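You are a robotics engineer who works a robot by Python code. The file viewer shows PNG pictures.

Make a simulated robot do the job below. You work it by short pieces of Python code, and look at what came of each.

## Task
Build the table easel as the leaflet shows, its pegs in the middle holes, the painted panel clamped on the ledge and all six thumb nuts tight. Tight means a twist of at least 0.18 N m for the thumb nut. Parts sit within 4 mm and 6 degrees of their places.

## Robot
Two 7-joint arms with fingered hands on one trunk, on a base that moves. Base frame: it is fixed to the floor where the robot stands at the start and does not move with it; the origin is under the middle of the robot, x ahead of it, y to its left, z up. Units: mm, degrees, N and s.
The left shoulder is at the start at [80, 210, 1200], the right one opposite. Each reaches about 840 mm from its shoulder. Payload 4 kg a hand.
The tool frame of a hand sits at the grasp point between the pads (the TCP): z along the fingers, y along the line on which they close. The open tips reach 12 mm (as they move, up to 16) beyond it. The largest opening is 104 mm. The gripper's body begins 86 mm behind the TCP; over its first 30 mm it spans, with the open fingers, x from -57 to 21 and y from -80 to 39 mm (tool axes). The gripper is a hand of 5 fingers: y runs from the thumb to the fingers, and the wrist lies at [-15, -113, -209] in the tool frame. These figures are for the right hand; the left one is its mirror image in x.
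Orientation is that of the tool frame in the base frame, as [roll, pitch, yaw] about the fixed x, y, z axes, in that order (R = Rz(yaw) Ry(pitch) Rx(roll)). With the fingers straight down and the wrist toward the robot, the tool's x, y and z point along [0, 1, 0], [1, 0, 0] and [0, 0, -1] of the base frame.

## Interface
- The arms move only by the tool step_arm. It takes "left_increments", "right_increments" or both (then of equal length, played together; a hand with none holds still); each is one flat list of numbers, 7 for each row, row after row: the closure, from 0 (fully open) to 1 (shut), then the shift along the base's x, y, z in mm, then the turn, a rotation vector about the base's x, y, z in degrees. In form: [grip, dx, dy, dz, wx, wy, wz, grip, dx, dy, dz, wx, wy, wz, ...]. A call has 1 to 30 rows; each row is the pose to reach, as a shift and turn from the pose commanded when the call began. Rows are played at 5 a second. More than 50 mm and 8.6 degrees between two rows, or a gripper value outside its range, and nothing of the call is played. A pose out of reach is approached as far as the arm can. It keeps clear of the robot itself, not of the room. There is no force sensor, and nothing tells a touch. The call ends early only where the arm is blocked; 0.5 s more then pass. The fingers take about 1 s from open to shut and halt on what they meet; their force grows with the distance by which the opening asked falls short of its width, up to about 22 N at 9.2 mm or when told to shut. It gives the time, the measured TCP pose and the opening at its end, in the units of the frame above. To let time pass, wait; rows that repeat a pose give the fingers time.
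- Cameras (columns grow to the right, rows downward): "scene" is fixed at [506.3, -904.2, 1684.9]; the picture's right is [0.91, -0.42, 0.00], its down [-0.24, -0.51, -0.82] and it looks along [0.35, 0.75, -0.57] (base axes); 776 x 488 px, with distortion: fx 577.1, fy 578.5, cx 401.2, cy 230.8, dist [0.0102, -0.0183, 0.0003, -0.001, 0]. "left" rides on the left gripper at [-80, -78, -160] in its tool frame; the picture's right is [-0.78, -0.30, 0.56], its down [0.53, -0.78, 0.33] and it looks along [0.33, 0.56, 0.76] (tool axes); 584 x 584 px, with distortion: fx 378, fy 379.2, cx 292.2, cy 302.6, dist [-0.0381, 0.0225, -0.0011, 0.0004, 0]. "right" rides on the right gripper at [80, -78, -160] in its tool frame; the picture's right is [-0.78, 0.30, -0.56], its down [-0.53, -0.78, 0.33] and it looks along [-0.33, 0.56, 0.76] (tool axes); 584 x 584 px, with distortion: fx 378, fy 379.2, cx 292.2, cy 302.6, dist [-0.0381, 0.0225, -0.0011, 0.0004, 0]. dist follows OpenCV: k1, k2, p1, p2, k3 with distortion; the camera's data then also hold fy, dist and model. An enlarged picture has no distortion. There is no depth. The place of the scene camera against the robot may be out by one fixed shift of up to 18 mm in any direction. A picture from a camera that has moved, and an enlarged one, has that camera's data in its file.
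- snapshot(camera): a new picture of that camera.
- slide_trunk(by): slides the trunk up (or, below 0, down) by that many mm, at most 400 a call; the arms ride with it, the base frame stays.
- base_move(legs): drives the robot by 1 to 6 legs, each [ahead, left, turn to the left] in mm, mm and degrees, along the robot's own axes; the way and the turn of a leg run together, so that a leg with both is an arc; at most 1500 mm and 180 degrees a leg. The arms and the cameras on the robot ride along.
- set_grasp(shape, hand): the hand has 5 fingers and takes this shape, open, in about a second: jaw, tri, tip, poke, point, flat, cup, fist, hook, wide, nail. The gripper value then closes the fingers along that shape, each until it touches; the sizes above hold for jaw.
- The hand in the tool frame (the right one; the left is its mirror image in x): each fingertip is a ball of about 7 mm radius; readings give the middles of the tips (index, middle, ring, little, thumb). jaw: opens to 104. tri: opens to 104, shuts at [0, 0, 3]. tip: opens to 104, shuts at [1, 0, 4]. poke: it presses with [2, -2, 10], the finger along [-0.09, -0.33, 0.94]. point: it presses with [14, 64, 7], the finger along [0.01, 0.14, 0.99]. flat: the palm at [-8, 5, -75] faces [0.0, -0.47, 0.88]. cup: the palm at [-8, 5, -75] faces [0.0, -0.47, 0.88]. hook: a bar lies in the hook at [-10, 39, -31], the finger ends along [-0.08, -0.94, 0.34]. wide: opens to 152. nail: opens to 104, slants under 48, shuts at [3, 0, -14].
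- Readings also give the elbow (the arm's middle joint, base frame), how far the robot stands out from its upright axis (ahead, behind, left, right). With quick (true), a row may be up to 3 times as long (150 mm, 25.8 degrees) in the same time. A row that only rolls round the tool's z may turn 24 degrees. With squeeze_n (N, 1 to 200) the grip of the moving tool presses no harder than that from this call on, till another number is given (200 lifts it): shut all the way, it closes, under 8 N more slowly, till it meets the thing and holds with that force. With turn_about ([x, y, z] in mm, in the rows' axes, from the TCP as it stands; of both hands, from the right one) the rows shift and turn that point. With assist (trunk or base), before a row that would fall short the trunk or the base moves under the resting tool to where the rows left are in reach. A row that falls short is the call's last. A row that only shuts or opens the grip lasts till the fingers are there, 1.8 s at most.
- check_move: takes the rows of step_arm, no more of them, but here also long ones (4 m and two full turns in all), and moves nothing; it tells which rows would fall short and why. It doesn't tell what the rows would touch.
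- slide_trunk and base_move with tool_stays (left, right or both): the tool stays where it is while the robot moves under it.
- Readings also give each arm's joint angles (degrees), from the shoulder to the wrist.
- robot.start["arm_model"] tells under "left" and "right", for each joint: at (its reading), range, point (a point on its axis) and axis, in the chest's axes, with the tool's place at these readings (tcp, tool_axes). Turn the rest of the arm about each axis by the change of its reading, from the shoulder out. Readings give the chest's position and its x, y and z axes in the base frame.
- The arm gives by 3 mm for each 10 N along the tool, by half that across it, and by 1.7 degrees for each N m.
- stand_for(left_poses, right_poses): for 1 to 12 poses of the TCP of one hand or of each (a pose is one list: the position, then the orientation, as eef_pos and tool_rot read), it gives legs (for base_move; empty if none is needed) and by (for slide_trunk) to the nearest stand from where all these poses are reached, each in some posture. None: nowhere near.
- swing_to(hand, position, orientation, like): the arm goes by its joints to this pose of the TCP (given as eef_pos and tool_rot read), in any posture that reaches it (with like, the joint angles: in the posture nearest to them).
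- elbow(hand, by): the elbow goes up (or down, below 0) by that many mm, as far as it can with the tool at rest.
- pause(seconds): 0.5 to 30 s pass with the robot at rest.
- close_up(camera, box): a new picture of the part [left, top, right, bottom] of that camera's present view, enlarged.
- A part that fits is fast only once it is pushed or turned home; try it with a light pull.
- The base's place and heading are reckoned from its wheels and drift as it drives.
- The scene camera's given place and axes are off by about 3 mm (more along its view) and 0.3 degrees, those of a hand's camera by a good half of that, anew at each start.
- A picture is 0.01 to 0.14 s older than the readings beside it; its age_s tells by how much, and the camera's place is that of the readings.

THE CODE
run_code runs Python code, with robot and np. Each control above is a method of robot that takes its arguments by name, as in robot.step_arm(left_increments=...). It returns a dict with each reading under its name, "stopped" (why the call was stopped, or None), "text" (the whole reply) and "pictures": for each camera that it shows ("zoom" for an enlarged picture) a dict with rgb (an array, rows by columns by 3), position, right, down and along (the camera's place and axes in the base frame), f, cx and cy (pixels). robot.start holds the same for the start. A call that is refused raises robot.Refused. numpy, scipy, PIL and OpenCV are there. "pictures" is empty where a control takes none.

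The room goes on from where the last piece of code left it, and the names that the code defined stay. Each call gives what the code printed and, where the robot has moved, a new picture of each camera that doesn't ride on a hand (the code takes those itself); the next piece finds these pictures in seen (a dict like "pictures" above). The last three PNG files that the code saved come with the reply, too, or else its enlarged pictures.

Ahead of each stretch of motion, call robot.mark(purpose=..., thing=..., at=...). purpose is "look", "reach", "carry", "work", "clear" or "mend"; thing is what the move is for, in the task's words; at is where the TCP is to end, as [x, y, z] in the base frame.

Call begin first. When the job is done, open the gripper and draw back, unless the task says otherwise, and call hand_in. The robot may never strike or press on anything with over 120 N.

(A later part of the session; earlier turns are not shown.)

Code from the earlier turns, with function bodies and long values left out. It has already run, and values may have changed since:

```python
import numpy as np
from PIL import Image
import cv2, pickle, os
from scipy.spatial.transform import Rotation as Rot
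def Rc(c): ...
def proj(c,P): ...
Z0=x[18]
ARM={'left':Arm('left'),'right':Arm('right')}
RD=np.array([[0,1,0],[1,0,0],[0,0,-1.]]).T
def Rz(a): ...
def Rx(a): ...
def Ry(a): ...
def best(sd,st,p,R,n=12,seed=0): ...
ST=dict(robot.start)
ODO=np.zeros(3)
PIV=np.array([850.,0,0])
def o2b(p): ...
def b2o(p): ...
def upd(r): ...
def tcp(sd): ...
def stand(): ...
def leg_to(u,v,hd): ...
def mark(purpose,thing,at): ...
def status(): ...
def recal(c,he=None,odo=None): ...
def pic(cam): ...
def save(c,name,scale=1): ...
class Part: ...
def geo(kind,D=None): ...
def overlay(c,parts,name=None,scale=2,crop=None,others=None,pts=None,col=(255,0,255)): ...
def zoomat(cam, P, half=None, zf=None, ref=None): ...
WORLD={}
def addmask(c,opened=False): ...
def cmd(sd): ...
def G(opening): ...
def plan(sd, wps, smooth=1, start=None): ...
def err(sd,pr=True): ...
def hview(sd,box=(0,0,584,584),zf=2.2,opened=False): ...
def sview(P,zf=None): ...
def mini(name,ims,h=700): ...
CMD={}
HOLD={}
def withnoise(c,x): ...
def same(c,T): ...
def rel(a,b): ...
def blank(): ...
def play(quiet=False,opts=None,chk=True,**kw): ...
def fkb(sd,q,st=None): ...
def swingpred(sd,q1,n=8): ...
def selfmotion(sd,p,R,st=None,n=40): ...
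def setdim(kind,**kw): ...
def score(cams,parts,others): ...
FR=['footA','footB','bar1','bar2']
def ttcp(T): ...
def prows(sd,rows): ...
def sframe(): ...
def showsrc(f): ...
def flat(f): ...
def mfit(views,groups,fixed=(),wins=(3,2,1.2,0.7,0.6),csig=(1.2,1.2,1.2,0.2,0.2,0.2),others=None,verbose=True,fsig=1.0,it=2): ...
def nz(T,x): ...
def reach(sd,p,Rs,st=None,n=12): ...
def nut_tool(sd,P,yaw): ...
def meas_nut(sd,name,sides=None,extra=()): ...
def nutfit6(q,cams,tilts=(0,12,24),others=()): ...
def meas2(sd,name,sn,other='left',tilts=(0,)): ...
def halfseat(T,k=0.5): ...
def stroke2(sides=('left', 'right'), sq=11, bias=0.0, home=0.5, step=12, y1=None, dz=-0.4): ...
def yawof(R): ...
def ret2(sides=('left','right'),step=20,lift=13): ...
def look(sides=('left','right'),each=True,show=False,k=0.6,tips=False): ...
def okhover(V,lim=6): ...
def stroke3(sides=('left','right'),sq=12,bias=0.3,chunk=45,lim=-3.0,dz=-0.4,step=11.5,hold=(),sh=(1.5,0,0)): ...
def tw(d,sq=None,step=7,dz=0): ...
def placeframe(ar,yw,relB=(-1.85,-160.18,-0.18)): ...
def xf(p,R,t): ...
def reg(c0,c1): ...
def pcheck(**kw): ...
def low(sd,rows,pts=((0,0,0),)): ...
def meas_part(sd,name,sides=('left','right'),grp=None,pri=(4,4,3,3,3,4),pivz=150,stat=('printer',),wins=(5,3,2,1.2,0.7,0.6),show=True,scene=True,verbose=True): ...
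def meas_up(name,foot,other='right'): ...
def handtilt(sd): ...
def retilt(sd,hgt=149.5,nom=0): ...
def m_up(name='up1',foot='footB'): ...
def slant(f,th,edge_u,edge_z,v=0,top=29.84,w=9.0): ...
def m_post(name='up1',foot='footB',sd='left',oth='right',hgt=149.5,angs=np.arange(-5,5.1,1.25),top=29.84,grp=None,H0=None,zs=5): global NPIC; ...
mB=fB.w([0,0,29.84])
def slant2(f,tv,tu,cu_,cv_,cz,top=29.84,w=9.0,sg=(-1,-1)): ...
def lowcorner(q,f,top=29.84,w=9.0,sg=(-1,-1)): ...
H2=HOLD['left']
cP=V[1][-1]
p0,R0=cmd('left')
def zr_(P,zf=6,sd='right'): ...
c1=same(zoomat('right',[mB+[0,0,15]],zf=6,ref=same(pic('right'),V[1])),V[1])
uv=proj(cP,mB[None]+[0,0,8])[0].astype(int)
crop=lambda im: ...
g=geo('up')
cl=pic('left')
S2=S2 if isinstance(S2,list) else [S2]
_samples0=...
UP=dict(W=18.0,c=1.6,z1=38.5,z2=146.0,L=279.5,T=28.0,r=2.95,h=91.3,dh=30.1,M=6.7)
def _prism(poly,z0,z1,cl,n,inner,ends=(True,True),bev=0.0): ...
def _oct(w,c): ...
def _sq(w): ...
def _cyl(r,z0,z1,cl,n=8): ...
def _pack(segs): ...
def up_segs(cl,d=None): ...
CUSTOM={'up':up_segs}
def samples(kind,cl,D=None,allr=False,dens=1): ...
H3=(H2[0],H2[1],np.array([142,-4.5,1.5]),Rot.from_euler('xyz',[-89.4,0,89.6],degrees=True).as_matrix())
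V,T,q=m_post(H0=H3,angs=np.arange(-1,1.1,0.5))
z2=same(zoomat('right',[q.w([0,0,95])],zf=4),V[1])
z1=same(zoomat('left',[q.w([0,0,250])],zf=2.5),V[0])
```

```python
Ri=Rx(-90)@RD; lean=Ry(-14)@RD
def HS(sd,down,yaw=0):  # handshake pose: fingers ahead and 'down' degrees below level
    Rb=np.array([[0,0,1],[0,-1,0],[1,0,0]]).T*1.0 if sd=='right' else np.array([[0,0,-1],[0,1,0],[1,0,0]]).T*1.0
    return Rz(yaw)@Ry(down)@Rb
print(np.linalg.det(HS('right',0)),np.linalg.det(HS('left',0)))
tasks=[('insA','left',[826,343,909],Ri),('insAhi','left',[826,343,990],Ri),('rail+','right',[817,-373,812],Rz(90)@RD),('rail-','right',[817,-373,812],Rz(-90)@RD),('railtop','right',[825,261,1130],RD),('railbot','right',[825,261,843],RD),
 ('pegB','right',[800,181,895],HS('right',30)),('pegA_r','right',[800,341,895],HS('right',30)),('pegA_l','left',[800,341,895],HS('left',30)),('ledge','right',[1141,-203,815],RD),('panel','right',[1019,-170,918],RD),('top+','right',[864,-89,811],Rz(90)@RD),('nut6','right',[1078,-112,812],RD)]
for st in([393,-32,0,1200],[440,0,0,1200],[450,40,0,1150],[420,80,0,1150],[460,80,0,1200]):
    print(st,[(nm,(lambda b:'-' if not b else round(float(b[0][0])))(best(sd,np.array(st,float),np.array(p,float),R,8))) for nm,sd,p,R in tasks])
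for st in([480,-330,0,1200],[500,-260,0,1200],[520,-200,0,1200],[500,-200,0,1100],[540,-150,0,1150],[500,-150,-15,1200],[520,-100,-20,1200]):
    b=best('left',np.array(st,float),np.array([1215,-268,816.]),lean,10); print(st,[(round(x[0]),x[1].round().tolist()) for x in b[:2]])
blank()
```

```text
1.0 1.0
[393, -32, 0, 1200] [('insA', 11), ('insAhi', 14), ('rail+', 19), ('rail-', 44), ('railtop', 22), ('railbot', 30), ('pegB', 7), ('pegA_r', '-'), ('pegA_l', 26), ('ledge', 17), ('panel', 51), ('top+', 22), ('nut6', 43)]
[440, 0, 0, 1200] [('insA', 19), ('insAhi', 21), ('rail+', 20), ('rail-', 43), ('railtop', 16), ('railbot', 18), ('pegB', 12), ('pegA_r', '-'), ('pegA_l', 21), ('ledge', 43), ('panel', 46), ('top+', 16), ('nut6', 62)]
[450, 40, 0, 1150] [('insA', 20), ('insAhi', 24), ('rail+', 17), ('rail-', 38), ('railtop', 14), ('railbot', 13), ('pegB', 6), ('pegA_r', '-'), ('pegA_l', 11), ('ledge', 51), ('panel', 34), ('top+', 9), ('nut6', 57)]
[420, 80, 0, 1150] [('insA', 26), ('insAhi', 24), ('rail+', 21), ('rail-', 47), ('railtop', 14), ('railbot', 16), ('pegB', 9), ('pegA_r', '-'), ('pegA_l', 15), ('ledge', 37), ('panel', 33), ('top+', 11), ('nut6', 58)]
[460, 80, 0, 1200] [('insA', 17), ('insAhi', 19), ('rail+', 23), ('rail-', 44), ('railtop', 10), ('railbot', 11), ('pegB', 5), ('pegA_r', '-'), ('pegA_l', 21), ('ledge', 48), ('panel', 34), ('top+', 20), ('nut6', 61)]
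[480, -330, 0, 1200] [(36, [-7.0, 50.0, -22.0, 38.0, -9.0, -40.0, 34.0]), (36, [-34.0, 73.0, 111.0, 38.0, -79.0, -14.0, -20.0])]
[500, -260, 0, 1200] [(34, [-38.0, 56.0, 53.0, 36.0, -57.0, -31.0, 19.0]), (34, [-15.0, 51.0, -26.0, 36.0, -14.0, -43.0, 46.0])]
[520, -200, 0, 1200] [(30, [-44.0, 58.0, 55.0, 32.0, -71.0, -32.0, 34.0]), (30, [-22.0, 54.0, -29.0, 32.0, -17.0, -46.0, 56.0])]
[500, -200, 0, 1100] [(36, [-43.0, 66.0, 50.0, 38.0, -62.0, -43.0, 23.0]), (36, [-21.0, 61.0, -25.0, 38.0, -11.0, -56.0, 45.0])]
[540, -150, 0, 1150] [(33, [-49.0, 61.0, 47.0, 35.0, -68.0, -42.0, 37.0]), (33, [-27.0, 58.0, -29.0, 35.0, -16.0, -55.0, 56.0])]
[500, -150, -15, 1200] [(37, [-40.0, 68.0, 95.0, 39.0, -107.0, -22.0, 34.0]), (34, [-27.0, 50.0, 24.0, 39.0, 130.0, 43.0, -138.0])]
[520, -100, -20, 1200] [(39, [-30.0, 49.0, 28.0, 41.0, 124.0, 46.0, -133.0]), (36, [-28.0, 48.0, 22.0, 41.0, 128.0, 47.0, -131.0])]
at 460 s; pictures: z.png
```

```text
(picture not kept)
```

```python
p0,R0=cmd('left'); mark('clear','upright',p0+[0,50,-6])
rl=[(p0-[0,0,3.5],R0,1.0),(p0-[0,0,6.8],R0,1.0),(p0-[0,0,6.8],R0,1.0),(p0-[0,0,6.8],R0,G(26)),(p0-[0,0,6.8],R0,G(42))]
rl+=plan('left',[(p0+[0,50,-4],R0,G(42),100,40)],start=rl[-1])
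play(left=rl); HOLD.pop('left',None)
fB=WORLD['footB']; WORLD['up1']=Part('up1','up',fB.w([0,0,3.85]),R=fB.R)
V=[hview('left',opened=True),hview('right',opened=True)]; SS=sframe(); q=WORLD['up1']
ex=lambda x:x if isinstance(x,list) else [x]
V[0]+=[addmask(zoomat('left',[q.w([0,0,z_])],zf=3.5),True) for z_ in(150,280)]
V[1]+=[zoomat('right',[q.w([0,0,z_])],zf=6) for z_ in(45,95,140)]
S=SS+ex(sview([q.w([0,0,240])],zf=6))+ex(sview([q.w([0,0,140])],zf=6))
V=mfit(V+[S],[('up1',(0.3,0.3,0,1,1,2),q.w([0,0,13])),(FR,(1,1,0,0,0,0.5))],['printer','top','pegblock'],wins=(4,3,2,1.2,0.8,0.6),csig=(2,2,2,0.25,0.25,0.25),fsig=1.5)
q=WORLD['up1']; print(rel(WORLD['footB'],q))
mini('a.png',[overlay(V[0][-2],[q],scale=1.1),overlay(V[0][-1],[q],scale=1.1),overlay(V[2][-2],[q],scale=1.3)[:,250:750]],640)
mini('b.png',[overlay(c,[q],scale=1.1) for c in V[1][-3:]],640)
```

```text
left at [823.2, 232.8, 946.8] off [-1.8, -2.2, -2.4] [0.17, 0.05, 0.08] open 39.9 q [82, 20, -47, 76, 104, -92, 1] t 463.7
  left [-1.04, 0.48, -1.51, 0.04, -0.08, 0.03] {'bar1': (2, 0.05), 'pegblock': (230, 0.08), 'up1': (287, 0.06), 'printer': (153, 0.1), 'top': (144, 0.11), 'footB': (87, 0.05), 'bar2': (22, 0.15)}
  right [0.12, 0.48, 0.04, -0.01, -0.03, 0.11] {'up1': (471, 0.07), 'footA': (273, 0.07), 'footB': (309, 0.06), 'bar1': (249, 0.2), 'bar2': (193, 0.14), 'printer': (307, 0.12), 'top': (214, 0.18), 'pegblock': (418, 0.04)}
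  scene [0.0, 0.0, 0.0, 0.0, 0.0, 0.0] {'up1': (147, 0.17), 'footB': (22, 0.08), 'bar2': (8, 0.28), 'printer': (74, 0.39)}
   up1 [821.88, 180.38, 803.8] [-0.06, -0.01, -0.14] d [0.15, -0.31, 0.0, -0.06, -0.01, 0.13] sd [0.09, 0.2, 0.0, 0.08, 0.03, 0.14]
   footA [823.33, 340.81, 799.95] [0.0, 0.0, -0.06] d [0.06, -0.01, 0.0, 0.0, 0.0, -0.09] sd [0.11, 0.08, 0.0, 0.0, 0.0, 0.03]
([0.23, -0.31, 3.85], [-0.06, -0.01, 0.23])
at 464 s; pictures: scene, a.png, b.png
```

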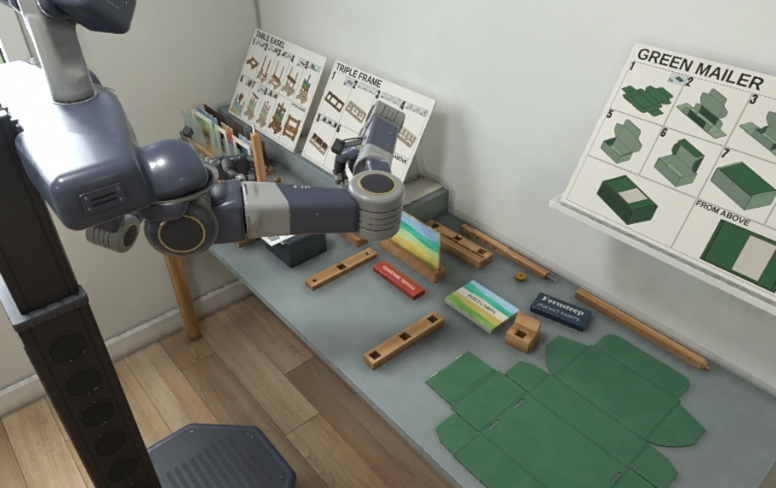

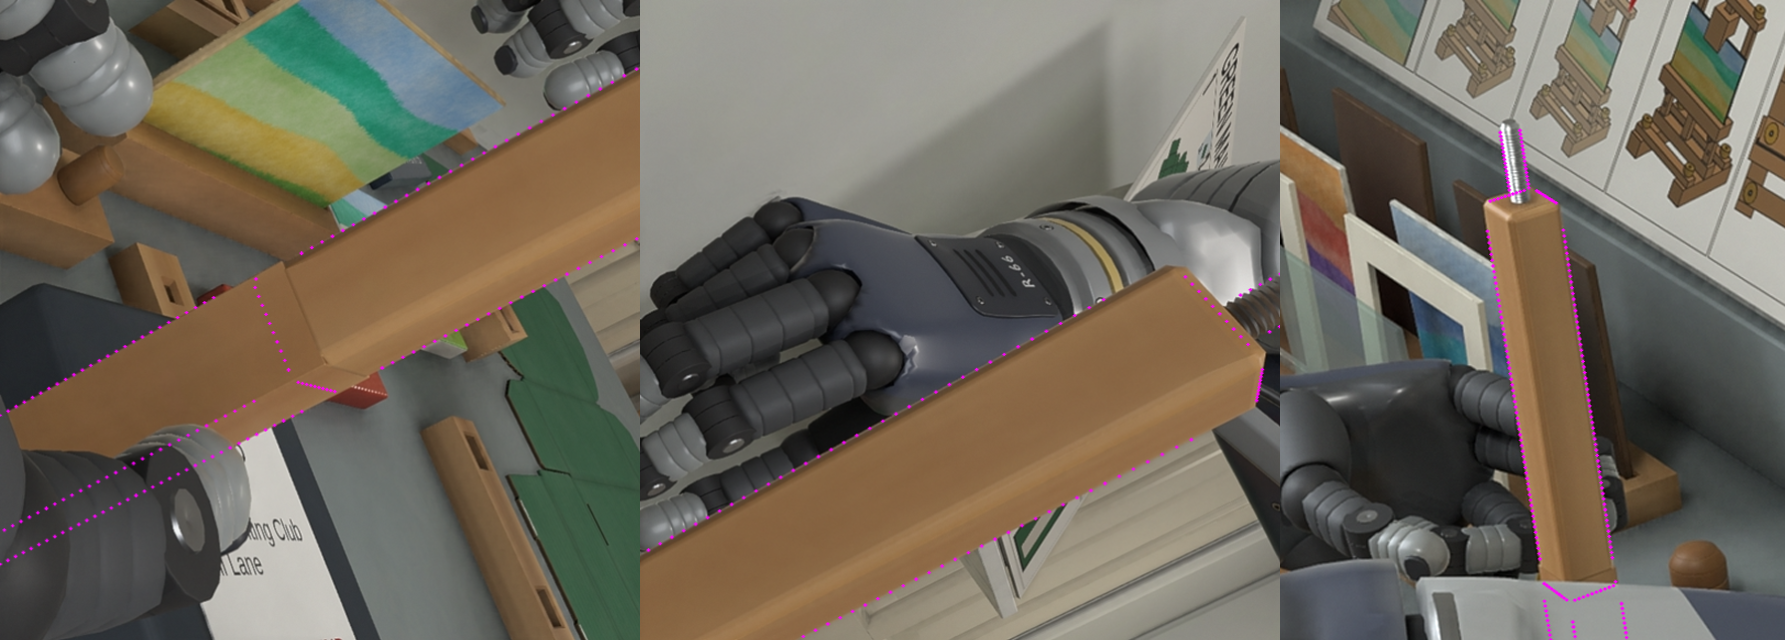

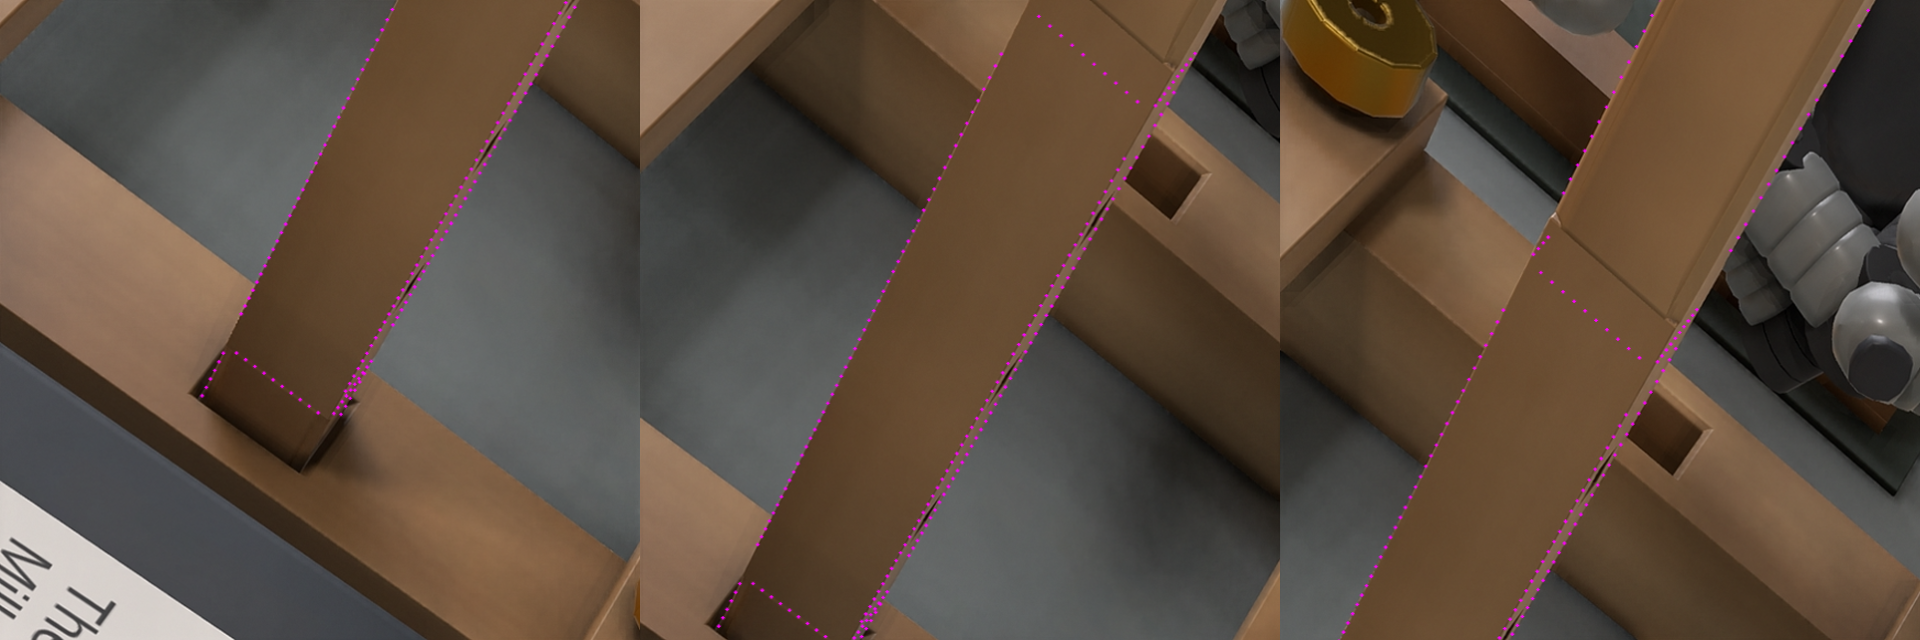

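```python
cams=V[0]+V[1]+V[2]; oo=[WORLD[n] for n in WORLD if n!='up1']
for key,vals in(('z2',np.arange(148,154,0.5)),('z1',np.arange(35.5,39.5,0.5)),('L',np.arange(278,281.6,0.5)),('W',np.arange(17.6,18.4,0.1)),('c',np.arange(1.0,2.6,0.2))):
    sc_=[]
    for x in vals: UP[key]=float(x); sc_.append(score(cams,[q],oo))
    UP[key]=float(vals[int(np.argmax(sc_))]); print(key,UP[key],np.round(sc_).tolist())
halfseat(V[0],0.6); halfseat(V[1],0.6)
p0,R0=cmd('left'); pr,Rr_=cmd('right')
rl=plan('left',[(np.array([775,275,955.]),Rx(-62)@RD,G(36),150,40),(np.array([738,240,935.]),Rx(-18)@RD,G(30),150,40),(np.array([730,110,935.]),Rx(-4)@RD,G(30),180,40),(np.array([765,20,975.]),Ry(-8)@RD,G(30),180,40)])
rr=plan('right',[(np.array([900,-250,1000.]),Rz(50)@RD,G(44),200,40),(np.array([830,-400,1000.]),Rz(25)@RD,G(44),200,40)])
pcheck(left=rl,right=rr); print(len(rl),len(rr),leg_to(500,-235,0))
blank()
```

```text
z2 152.5 [746.0, 757.0, 758.0, 756.0, 758.0, 747.0, 757.0, 789.0, 797.0, 800.0, 783.0, 757.0]
z1 38.0 [792.0, 791.0, 790.0, 792.0, 801.0, 809.0, 800.0, 800.0]
L 279.5 [795.0, 806.0, 796.0, 809.0, 800.0, 806.0, 797.0, 794.0]
W 18.10000000000001 [454.0, 559.0, 668.0, 756.0, 809.0, 818.0, 776.0, 693.0]
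c 1.5999999999999999 [711.0, 765.0, 806.0, 818.0, 802.0, 767.0, 720.0, 672.0]
17 every row is in reach
left fingertips at the last pose, as now bent (base frame): [[751.0, 233.0, 975.0], [746.0, 249.0, 975.0], [700.0, 252.0, 1028.0], [695.0, 262.0, 1035.0], [694.0, 225.0, 968.0]]
right fingertips at the last pose, as now bent (base frame): [[921.0, -126.0, 995.0], [932.0, -138.0, 995.0], [916.0, -174.0, 1054.0], [922.0, -183.0, 1061.0], [883.0, -172.0, 996.0]]
17 11 [106.64423287699576, -203.0210446659645, -0.07820169915650957]
at 464 s; pictures: scene, z.png
```

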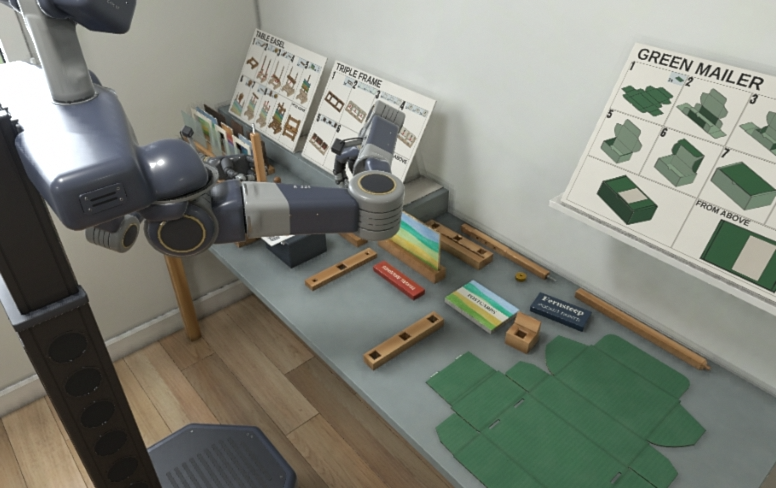

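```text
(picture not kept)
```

```python
UP['W']=18.05
mark('reach','second upright',np.array([1215,-268,816.]))
play(left=rl,right=rr); status()
def basemove(legs):
    x0,y0,h0=ST['robot x, y, heading']; z0=ST['chest position'][2]
    r=upd(robot.base_move(legs=[[float(v) for v in l] for l in legs])); x1,y1,h1=ST['robot x, y, heading']; D=Rz(h1-h0)
    for sd in CMD: p,R=CMD[sd]; CMD[sd]=(D@(p-[x0,y0,0])+[x1,y1,0],D@R); err(sd)
    print('stand',stand()); return r
def reodo(V):
    """fold the common planar part of the fitted camera offsets into ODO; returns the views re-expressed"""
    global ODO
    V=[T for T in V if T[0]['cam']!='scene']; tr=[(T[0]['position'].copy(),Rc(T[0]).copy()) for T in V]
    from scipy.optimize import least_squares
    def res(o):
        out=[]
        for T,(p,M) in zip(V,tr):
            c=recal(T[0],None,o); out+=[(c['position']-p)[:2]/1.5,[np.degrees(Rot.from_matrix(Rc(c).T@M).as_rotvec()[2])/0.15]]
        return np.concatenate(out)
    o=least_squares(res,np.array(ODO,float)).x; print('ODO',np.round(ODO,2),'->',o.round(2)); ODO[:]=o; out=[]
    for T,(p,M) in zip(V,tr):
        def r2(x): c=withnoise(T[0],x); return np.r_[c['position']-p,np.degrees(Rot.from_matrix(Rc(c).T@M).as_rotvec())*10]
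        x=least_squares(r2,np.zeros(6)).x; out.append(nz(T,x)); print('  rest',T[0]['cam'],x.round(2))
    return out
print(type(ODO),ODO,PIV); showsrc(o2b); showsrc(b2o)
```

```text
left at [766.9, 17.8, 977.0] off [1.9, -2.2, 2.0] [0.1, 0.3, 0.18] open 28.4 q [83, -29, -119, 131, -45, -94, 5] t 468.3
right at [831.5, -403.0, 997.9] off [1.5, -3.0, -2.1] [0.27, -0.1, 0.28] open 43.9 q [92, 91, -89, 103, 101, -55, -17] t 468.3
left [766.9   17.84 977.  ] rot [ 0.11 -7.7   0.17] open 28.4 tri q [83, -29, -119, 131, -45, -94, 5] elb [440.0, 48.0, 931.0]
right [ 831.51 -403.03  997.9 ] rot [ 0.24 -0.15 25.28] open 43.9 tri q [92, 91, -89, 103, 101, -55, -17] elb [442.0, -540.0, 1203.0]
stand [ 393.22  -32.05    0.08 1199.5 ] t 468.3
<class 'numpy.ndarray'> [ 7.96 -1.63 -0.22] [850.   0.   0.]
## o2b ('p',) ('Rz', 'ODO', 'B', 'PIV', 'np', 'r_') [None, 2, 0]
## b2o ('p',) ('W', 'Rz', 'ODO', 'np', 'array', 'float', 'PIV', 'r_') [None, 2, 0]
at 468 s; pictures: scene
```

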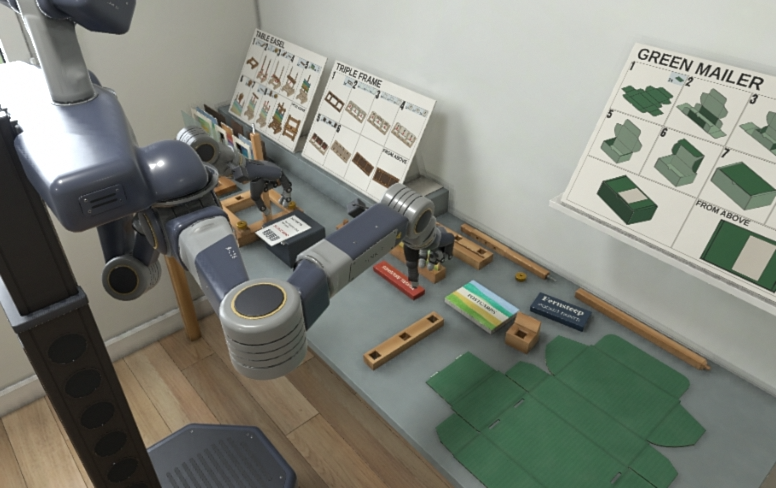

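```python
l=leg_to(500,-235,0.08); basemove([[l[0],l[1],0]])
V=[hview('left',opened=True),hview('right',opened=True)]
STAT=['ledge','holder','panel','cards','brush','paints','up2','mast','clamp','rail','top','nut5']
V=mfit(V,[],STAT,wins=(12,8,5,3,2,1.2,0.7),csig=(8,8,2,0.3,0.3,0.6))
V=reodo(V)
mini('a.png',[overlay(same(pic(sd),T),[WORLD[k] for k in STAT],scale=1.4) for sd,T in zip(('left','right'),V)],818); status()
```

```text
left at [869.0, -186.4, 975.4] off [-2.0, -4.2, 0.4] [0.0, 0.1, -0.12] open 28.4 q [82, -28, -119, 131, -45, -94, 6] t 470.6
right at [934.3, -607.3, 999.6] off [-1.7, -5.1, -0.4] [0.27, -0.1, 0.18] open 43.9 q [92, 91, -89, 103, 101, -55, -17] t 470.6
stand [ 499.22 -234.22    0.08 1199.8 ]
  left [-3.96, 0.79, -0.55, 0.07, -0.06, 0.06] {'ledge': (305, 0.33), 'holder': (190, 0.12), 'panel': (385, 0.14), 'up2': (579, 0.18), 'cards': (199, 0.1), 'paints': (46, 0.15), 'mast': (15, 0.21), 'nut5': (85, 0.27), 'brush': (350, 0.09), 'top': (126, 0.08)}
  right [-4.82, -0.86, -0.75, 0.07, 0.14, 0.1] {'ledge': (152, 0.34), 'holder': (39, 0.1), 'panel': (32, 0.16), 'cards': (378, 0.05), 'paints': (289, 0.09), 'up2': (411, 0.29), 'nut5': (224, 0.24), 'mast': (54, 0.17), 'clamp': (240, 0.2)}
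ODO [ 7.96 -1.63 -0.22] -> [ 9.47 -6.05 -0.29]
  rest left [ 0.35 -0.38 -0.71  0.07 -0.05 -0.01]
  rest right [-0.52  0.28 -0.73  0.07  0.14  0.03]
left [ 870.32 -190.85  975.4 ] rot [-0.01 -7.9  -0.19] open 28.4 tri q [82, -28, -119, 131, -45, -94, 6] elb [546.0, -159.0, 930.0]
right [ 935.03 -611.78  999.6 ] rot [ 0.24 -0.15 25.1 ] open 43.9 tri q [92, 91, -89, 103, 101, -55, -17] elb [548.0, -748.0, 1203.0]
stand [ 500.43 -238.19    0.01 1199.8 ] t 470.6
at 471 s; pictures: scene, a.png
```

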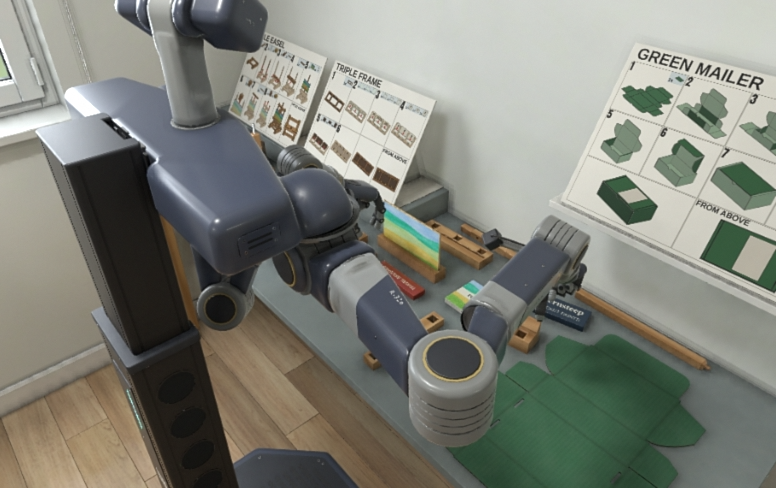

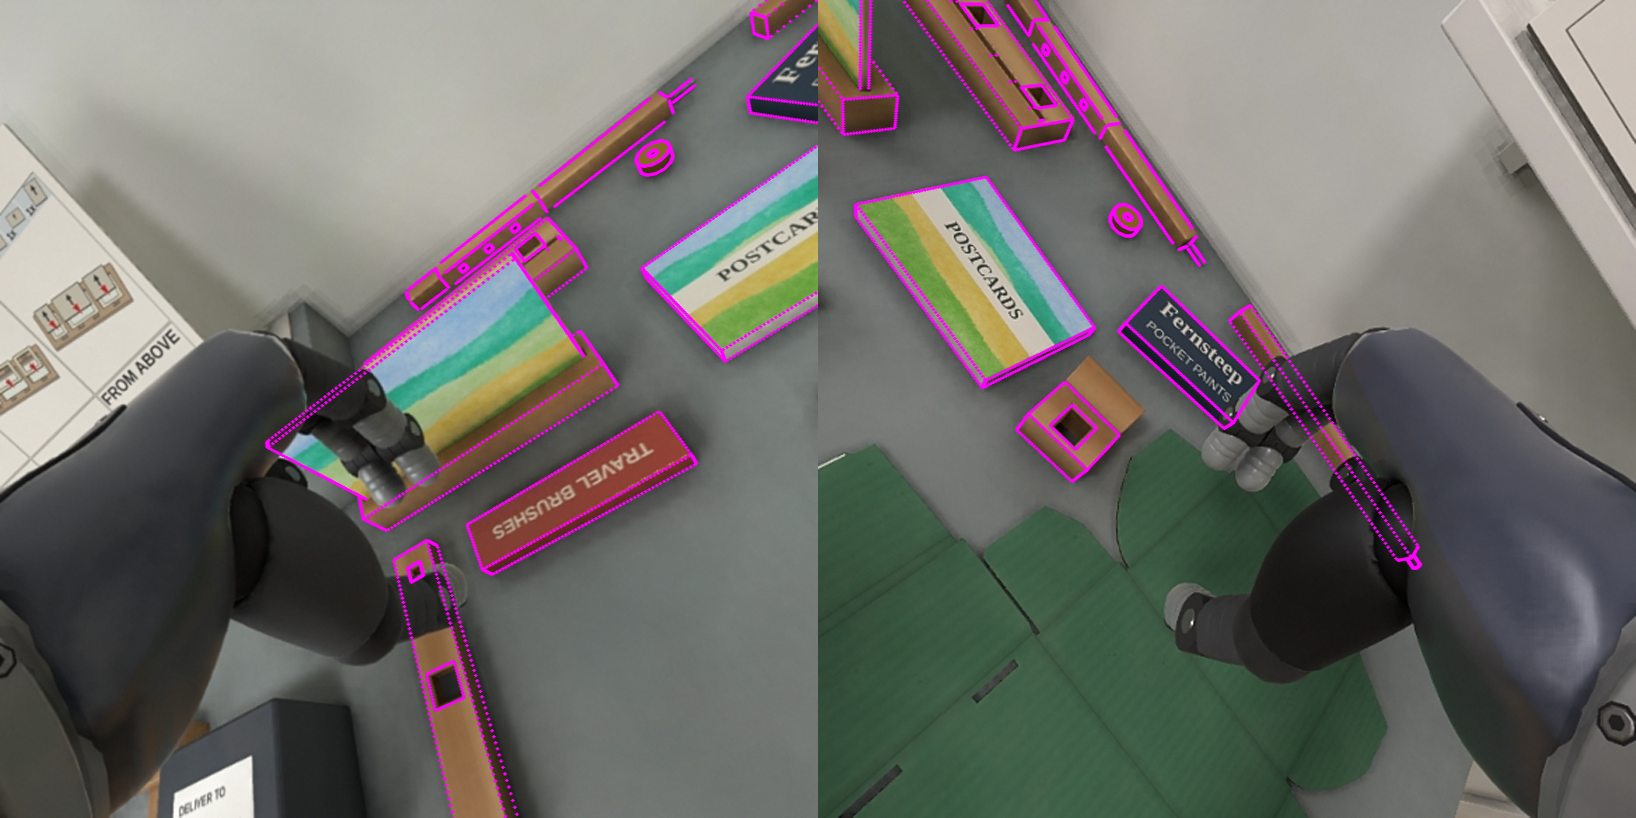

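```python
V=mfit(V,[('up2',(2,2,0,0,0,1)),('ledge',(2,2,0,0,0,1)),('nut5',(2,2,0,0,0,10)),('mast',(2,2,0,0,0,1))],['holder','panel','cards','brush','paints','clamp','top'],wins=(2,1.2,0.7),csig=(1.5,1.5,1.5,0.2,0.2,0.2))
out=[]
for sd,T in zip(('left','right'),V):
    c=same(zoomat(sd,[np.array([1250,-440,810.])],zf=5,ref=same(pic(sd),T)),T); im=(255*(c['rgb']/255.)**0.7).astype(np.uint8).copy()
    for u_,col in((1245,(0,255,0)),(1255,(255,0,255)),(1265,(0,255,255))):
        for v_ in np.arange(-520,-340,10):
            w=proj(c,np.array([[u_,v_,Z0]]))[0]; cv2.circle(im,(int(round(w[0])),int(round(w[1]))),1,col,-1)
    out.append(im)
# wall shelf, for its ends
mini('a.png',out,800)
# right hand seen from the scene camera, to read the finger profile
p,R=tcp('left'); cl=same(pic('left'),V[0]); zl=same(zoomat('left',[p+R@[-10,25,-25]],zf=3.5,ref=cl),V[0]); im=zl['rgb'].copy(); pt,Rt=ttcp(V[0])
for y_ in(20,30,40,50):
    for z_ in range(-80,15,5):
        w=proj(zl,(pt+Rt@[-9,y_,z_])[None])[0]; cv2.circle(im,(int(w[0]),int(w[1])),3 if z_%20==0 else 1,(255,0,255) if y_%20 else (0,255,0),-1)
mini('b.png',[im],800); print(ST['left_fingertips'])
```

```text
left [0.17, -0.67, -0.61, 0.02, -0.03, -0.03] {'up2': (579, 0.13), 'ledge': (351, 0.07), 'holder': (190, 0.1), 'panel': (392, 0.12), 'nut5': (84, 0.18), 'mast': (14, 0.35), 'cards': (199, 0.05), 'paints': (46, 0.17), 'brush': (350, 0.11), 'top': (129, 0.09)}
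  right [-0.48, -0.31, -0.08, -0.05, 0.13, 0.02] {'up2': (406, 0.11), 'ledge': (203, 0.1), 'nut5': (226, 0.13), 'holder': (39, 0.1), 'panel': (32, 0.14), 'cards': (377, 0.05), 'paints': (289, 0.08), 'mast': (52, 0.15), 'clamp': (240, 0.24)}
   up2 [1216.23, -161.72, 808.45] [90.0, 0.0, -0.08] d [-0.34, 0.22, 0.0, 0.0, 0.0, 0.4] sd [0.14, 0.07, 0.0, 0.0, 0.0, 0.03]
   ledge [1150.42, -202.76, 799.95] [0.0, 0.0, 1.94] d [1.29, 0.25, 0.0, 0.0, 0.0, 0.63] sd [0.11, 0.05, 0.0, 0.0, 0.0, 0.06]
   nut5 [1164.11, -401.85, 799.95] [0.0, 0.0, 7.56] d [-0.14, -0.0, 0.0, 0.0, 0.0, 7.56] sd [0.09, 0.07, 0.0, 0.0, 0.0, 1.45]
   mast [1217.87, -524.08, 808.45] [90.0, 0.0, 0.14] d [0.03, 0.47, 0.0, 0.0, 0.0, 0.06] sd [0.22, 0.14, 0.0, 0.0, 0.0, 0.17]
[[-7.0, 21.3, 4.3], [8.6, 21.7, 4.1], [24.6, -7.4, -55.0], [36.2, -7.4, -61.6], [0.2, -23.5, 2.9]]
at 471 s; pictures: a.png, b.png
```

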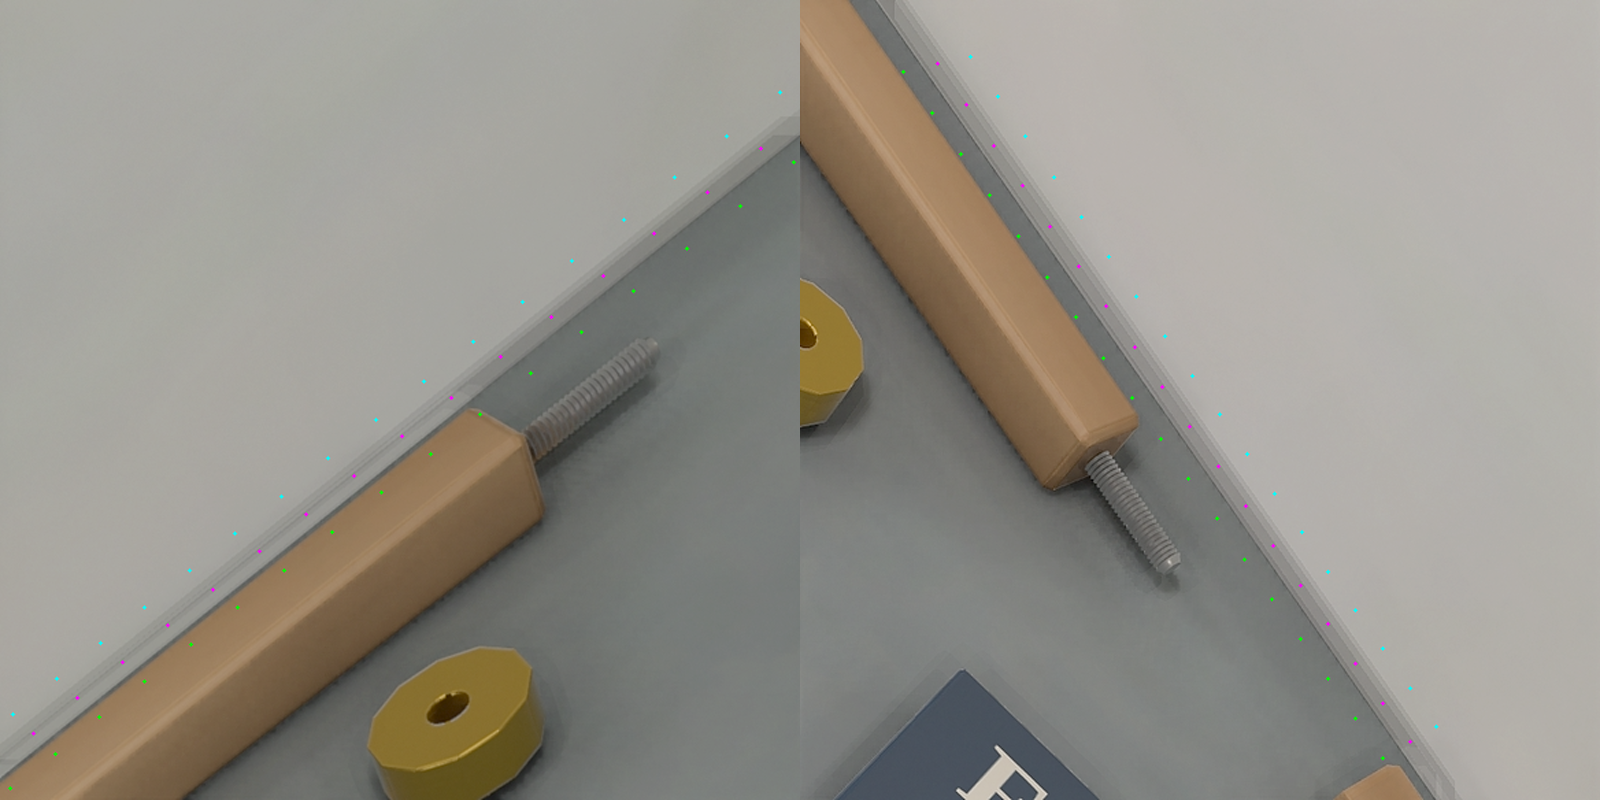

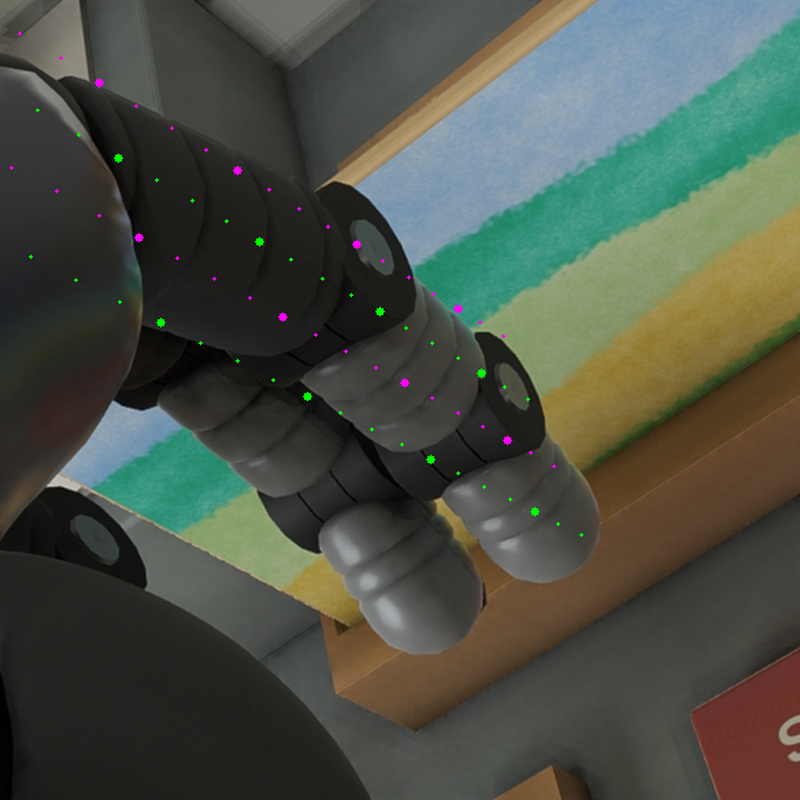

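```python
for T in V: halfseat(T,0.9)
u2=WORLD['up2']; gp=u2.w([0,0,166]); print(gp)
def leanpose(ufinger,v,lam,hthumb=8.0,yt=22.0,yth=-23.8,yaw=0):
    R=Rz(yaw)@Ry(-lam)@RD; p=np.array([0,v,0.]); p[0]=ufinger-(R@[0,yt,4.2])[0]; p[2]=Z0+hthumb-(R@[0,yth,3.0])[2]; return p,R
p1,R1=leanpose(gp[0]+9+7+1.8,gp[1],16.5); print(p1)
rl=plan('left',[(np.array([1060,-290,975.]),Ry(-14)@RD,G(30),200,40),(p1+[-30,0,95],R1,G(30),170,40),(p1+[-5,0,32],R1,G(30),100,40)]); rl+=[rl[-1]]
play(left=rl); status()
def armpts(sd):
    st=stand(); p,R=tcp(sd); wr=p+R@[15 if sd=='left' else -15,-113,-209]; return o2b(ST[sd+'_elbow']),wr
el,wr=armpts('left'); print('elbow',el.round(),'wrist',wr.round(),'forearm over panel',(el+(wr-el)*(1017-el[0])/(wr[0]-el[0])).round())
V=[hview('left'),hview('right',opened=True)]
V=mfit(V,[('up2',(1,1,0,0,0,0.5))],['ledge','nut5','paints','cards','holder','clamp'],wins=(4,3,2,1.2,0.7),csig=(2,2,2,0.25,0.25,0.25))
S2=ex(sview([np.array([1130,-310,890.])],zf=4))
mini('a.png',[overlay(same(pic('left'),V[0]),[WORLD[k] for k in('up2','ledge','nut5')],scale=1.2),pic('right')['rgb']],700); save(S2[0],'b.png',1.3)
```

```text
[1216.   -327.72  808.45]
[1211.51 -327.72  817.59]
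left hand would fall short: row 8, 9, 10, 11, 12, 13, 14, 15 (row 8: joint 1, 2 at its end (1 is at the shoulder); short by 26.0 mm and 0.0 degrees; another posture of the arm reaches the last pose; with assist the robot looks for a place from which the rows are in reach)
left fingertips at the last pose, as now bent (base frame): [[1265.0, 30.0, 853.0], [1260.0, 46.0, 853.0], [1213.0, 48.0, 901.0], [1207.0, 58.0, 907.0], [1221.0, 25.0, 841.0]]
Traceback (most recent call last):
  File "code204", line 8, in <module>
    play(left=rl); status()
    ~~~~^^^^^^^^^
  File "code30", line 8, in play
    if 'every row is in reach' not in t: print(t); raise RuntimeError('not in reach; nothing moved')
                                                   ^^^^^^^^^^^^^^^^^^^^^^^^^^^^^^^^^^^^^^^^^^^^^^^^^
RuntimeError: not in reach; nothing moved
at 471 s; pictures: scene
```

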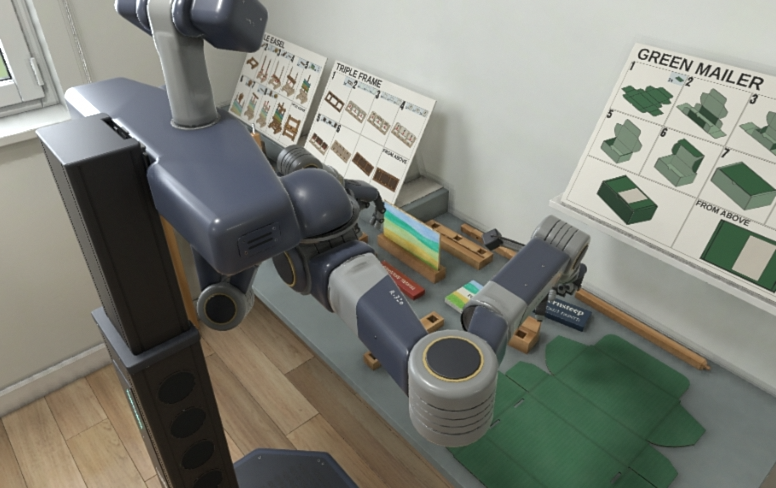

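```python
def fkall(sd,q,st=None):
    r=fkb(sd,np.array(q,float),st); return r
r=fkall('left',ST['left_joint angles']); print([type(x) for x in r],[np.shape(x) for x in r]); print(np.round(r[2],0) if len(r)>2 else '')
tgt=np.array([1050,-290,1000.]); Rt=Ry(-15)@RD
sol=selfmotion('left',tgt,Rt); print(len(sol))
for s_ in sol[::2]: print(np.round(s_[0],0) if np.ndim(s_[0]) else round(s_[0]), np.round(s_[1],0).tolist() if len(s_)>1 else '', np.round(s_[2],0).tolist() if len(s_)>2 else '')
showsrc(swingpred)
```

```text
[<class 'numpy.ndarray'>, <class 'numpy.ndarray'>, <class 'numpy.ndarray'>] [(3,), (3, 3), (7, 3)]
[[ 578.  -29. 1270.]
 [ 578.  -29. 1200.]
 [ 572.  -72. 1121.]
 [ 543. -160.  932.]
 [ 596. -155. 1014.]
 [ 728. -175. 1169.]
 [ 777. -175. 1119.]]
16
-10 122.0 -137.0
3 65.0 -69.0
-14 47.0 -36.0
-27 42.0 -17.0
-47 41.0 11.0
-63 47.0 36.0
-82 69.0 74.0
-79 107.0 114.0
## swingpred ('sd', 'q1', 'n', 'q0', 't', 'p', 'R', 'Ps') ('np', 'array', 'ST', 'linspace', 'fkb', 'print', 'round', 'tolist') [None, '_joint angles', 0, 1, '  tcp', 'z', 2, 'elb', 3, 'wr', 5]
at 471 s; pictures: none, as the robot has not moved
```

```python
for s_ in (sol[2],sol[4]):
    print(np.round(s_).tolist()); swingpred('left',np.array(s_),8)
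```

```text
[3.0, 65.0, -69.0, 90.0, 13.0, -93.0, 68.0]
  tcp [ 869. -190.  977.] z [0.14, -0.0, -0.99] elb [ 543. -160.  932.] wr [ 728. -175. 1169.]
  tcp [ 853. -203.  918.] z [0.06, 0.08, -1.0] elb [537. -99. 911.] wr [ 730. -192. 1122.]
  tcp [ 846. -196.  867.] z [0.0, 0.16, -0.99] elb [552. -39. 901.] wr [ 736. -197. 1078.]
  tcp [ 857. -178.  832.] z [-0.01, 0.23, -0.97] elb [586.  13. 903.] wr [ 751. -194. 1045.]
  tcp [ 887. -162.  818.] z [0.0, 0.28, -0.96] elb [635.  50. 916.] wr [ 777. -190. 1028.]
  tcp [ 932. -158.  829.] z [0.04, 0.29, -0.95] elb [693.  68. 940.] wr [ 812. -192. 1032.]
  tcp [ 983. -177.  863.] z [0.11, 0.25, -0.96] elb [752.  66. 974.] wr [ 848. -207. 1058.]
  tcp [1027. -222.  921.] z [0.19, 0.16, -0.97] elb [ 805.   43. 1017.] wr [ 876. -236. 1106.]
  tcp [1050. -290. 1000.] z [0.26, -0.0, -0.97] elb [ 845.    4. 1067.] wr [ 886. -275. 1173.]
[-14.0, 47.0, -36.0, 90.0, -11.0, -93.0, 45.0]
  tcp [ 869. -190.  977.] z [0.14, -0.0, -0.99] elb [ 543. -160.  932.] wr [ 728. -175. 1169.]
  tcp [ 852. -190.  915.] z [0.04, 0.11, -0.99] elb [ 530. -109.  914.] wr [ 732. -190. 1122.]
  tcp [ 848. -173.  868.] z [-0.01, 0.23, -0.97] elb [537. -59. 904.] wr [ 740. -194. 1079.]
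  tcp [ 865. -150.  840.] z [-0.02, 0.32, -0.95] elb [562. -17. 900.] wr [ 757. -191. 1049.]
  tcp [ 900. -135.  834.] z [0.02, 0.37, -0.93] elb [603.  11. 903.] wr [ 784. -188. 1036.]
  tcp [ 946. -138.  849.] z [0.08, 0.37, -0.93] elb [652.  21. 913.] wr [ 818. -194. 1043.]
  tcp [ 995. -165.  885.] z [0.15, 0.31, -0.94] elb [704.  11. 930.] wr [ 851. -211. 1070.]
  tcp [1033. -218.  936.] z [0.22, 0.19, -0.96] elb [749. -19. 953.] wr [ 876. -239. 1115.]
  tcp [1050. -290. 1000.] z [0.26, -0.0, -0.97] elb [782. -66. 983.] wr [ 886. -275. 1173.]
at 471 s; pictures: none, as the robot has not moved
```

```python
def swpath(sd,q1,q0=None,n=10):
    q0=np.array(ST[sd+'_joint angles']) if q0 is None else q0; P=[fkb(sd,q0+(np.array(q1)-q0)*t) for t in np.linspace(0,1,n+1)]
    return np.array([p[0] for p in P]),np.array([p[2][3] for p in P])
q0=np.array(ST['left_joint angles']); res_=[]
for tgt in([880,-170,1010],[900,-150,1030],[930,-190,1030],[900,-100,1020],[960,-220,1040],[940,-130,1060]):
    for s_ in selfmotion('left',np.array(tgt,float),Ry(-12)@RD,n=60):
        s_=np.array(s_)
        if s_[1]<8: continue
        P,E=swpath('left',s_); m=np.minimum(s_-ARM['left'].rng[:,0],ARM['left'].rng[:,1]-s_).min()
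        res_.append((P[:,2].min(),tgt,np.round(s_).astype(int).tolist(),round(m),E[-1].round().tolist(),P[:,0].max().round()))
res_.sort(key=lambda r:-r[0])
for r in res_[:14]: print(r)
```

```text
(np.float64(943.9738028564075), [900, -150, 1030], [-97, 121, 101, 134, -53, -28, -71], 3, [527.0, -281.0, 1356.0], np.float64(978.0))
(np.float64(943.7270838023416), [880, -170, 1010], [-101, 122, 109, 135, -39, -20, -78], 2, [509.0, -272.0, 1364.0], np.float64(985.0))
(np.float64(942.9978355013061), [880, -170, 1010], [-105, 112, 103, 135, -51, -27, -61], 2, [490.0, -292.0, 1318.0], np.float64(983.0))
(np.float64(941.6582539697333), [940, -130, 1060], [-88, 121, 94, 128, -66, -35, -66], 3, [567.0, -285.0, 1358.0], np.float64(977.0))
(np.float64(941.5049490984411), [930, -190, 1030], [-95, 122, 106, 124, -63, -20, -59], 2, [538.0, -279.0, 1363.0], np.float64(997.0))
(np.float64(941.5047520436833), [900, -100, 1020], [-85, 118, 102, 138, -43, -41, -87], 6, [583.0, -292.0, 1346.0], np.float64(968.0))
(np.float64(939.6632245909441), [960, -220, 1040], [-92, 122, 107, 115, -82, -18, -40], 2, [552.0, -281.0, 1363.0], np.float64(1023.0))
(np.float64(939.269511209591), [940, -130, 1060], [-88, 112, 89, 128, -66, -43, -60], 12, [566.0, -308.0, 1314.0], np.float64(979.0))
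(np.float64(937.4334913114237), [900, -100, 1020], [-87, 96, 92, 138, -48, -57, -67], 9, [572.0, -328.0, 1234.0], np.float64(964.0))
(np.float64(936.9702947730706), [960, -220, 1040], [-94, 113, 100, 115, -79, -27, -36], 11, [539.0, -302.0, 1320.0], np.float64(1025.0))
(np.float64(936.4308490633819), [900, -150, 1030], [-99, 85, 85, 134, -60, -58, -42], 8, [513.0, -322.0, 1173.0], np.float64(973.0))
(np.float64(934.6350974865819), [900, -100, 1020], [-87, 82, 87, 138, -48, -68, -55], 9, [573.0, -326.0, 1155.0], np.float64(962.0))
(np.float64(934.5407055524233), [900, -150, 1030], [-97, 76, 80, 134, -58, -66, -36], 10, [521.0, -314.0, 1123.0], np.float64(970.0))
(np.float64(933.5385064243967), [930, -190, 1030], [-98, 87, 86, 124, -65, -52, -33], 9, [515.0, -323.0, 1182.0], np.float64(997.0))
at 471 s; pictures: none, as the robot has not moved
```

```python
end=[(p1+[-30,0,95],R1,G(30),170,40),(p1+[-5,0,32],R1,G(30),100,40)]
cands={'a':[([880,-90,950],-6),([990,-80,975],-10),([1080,-270,985],-14)],
       'b':[([860,-40,950],-4),([990,-40,980],-10),([1080,-270,985],-14)],
       'c':[([880,-150,900],-2),([950,-110,960],-6),([1080,-270,985],-14)],
       'd':[([960,-100,975],-8),([1080,-240,985],-14)],
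       'e':[([850,0,950],-4),([980,0,980],-10),([1080,-270,985],-14)]}
for k,w in cands.items():
    rl=plan('left',[(np.array(p,float),Ry(a)@RD,G(30),200,40) for p,a in w]+end); print(k,end=' '); prows('left',rl)
```

```text
a 20 left hand would fall short: row 6, 7, 13, 14, 15, 16, 17, 18, 19, 20 (row 6: joint 1, 2 at its end (1 is at the shoulder); short by 14.0 mm and 0.0 degrees; another postu
b 22 left hand would fall short: row 6, 7, 8, 9, 10, 15, 16, 17, 18, 19, 20, 21, 22 (row 6: joint 1 at its end (1 is at the shoulder); short by 35.0 mm and 2.0 degrees; anothe
c 19 left hand would fall short: row 12, 13, 14, 15, 16, 17, 18, 19 (row 12: joint 1, 2 at its end (1 is at the shoulder); short by 27.0 mm and 0.0 degrees; another posture of
d 17 left hand would fall short: row 9, 10, 11, 12, 13, 14, 15, 16, 17 (row 9: joint 1, 2 at its end (1 is at the shoulder); short by 12.0 mm and 0.0 degrees; another posture 
e 24 left hand would fall short: row 6 (row 6: joint 1 at its end (1 is at the shoulder); short by 24.0 mm and 1.0 degrees; another posture of the arm reaches the last pose; w
at 471 s; pictures: scene
```

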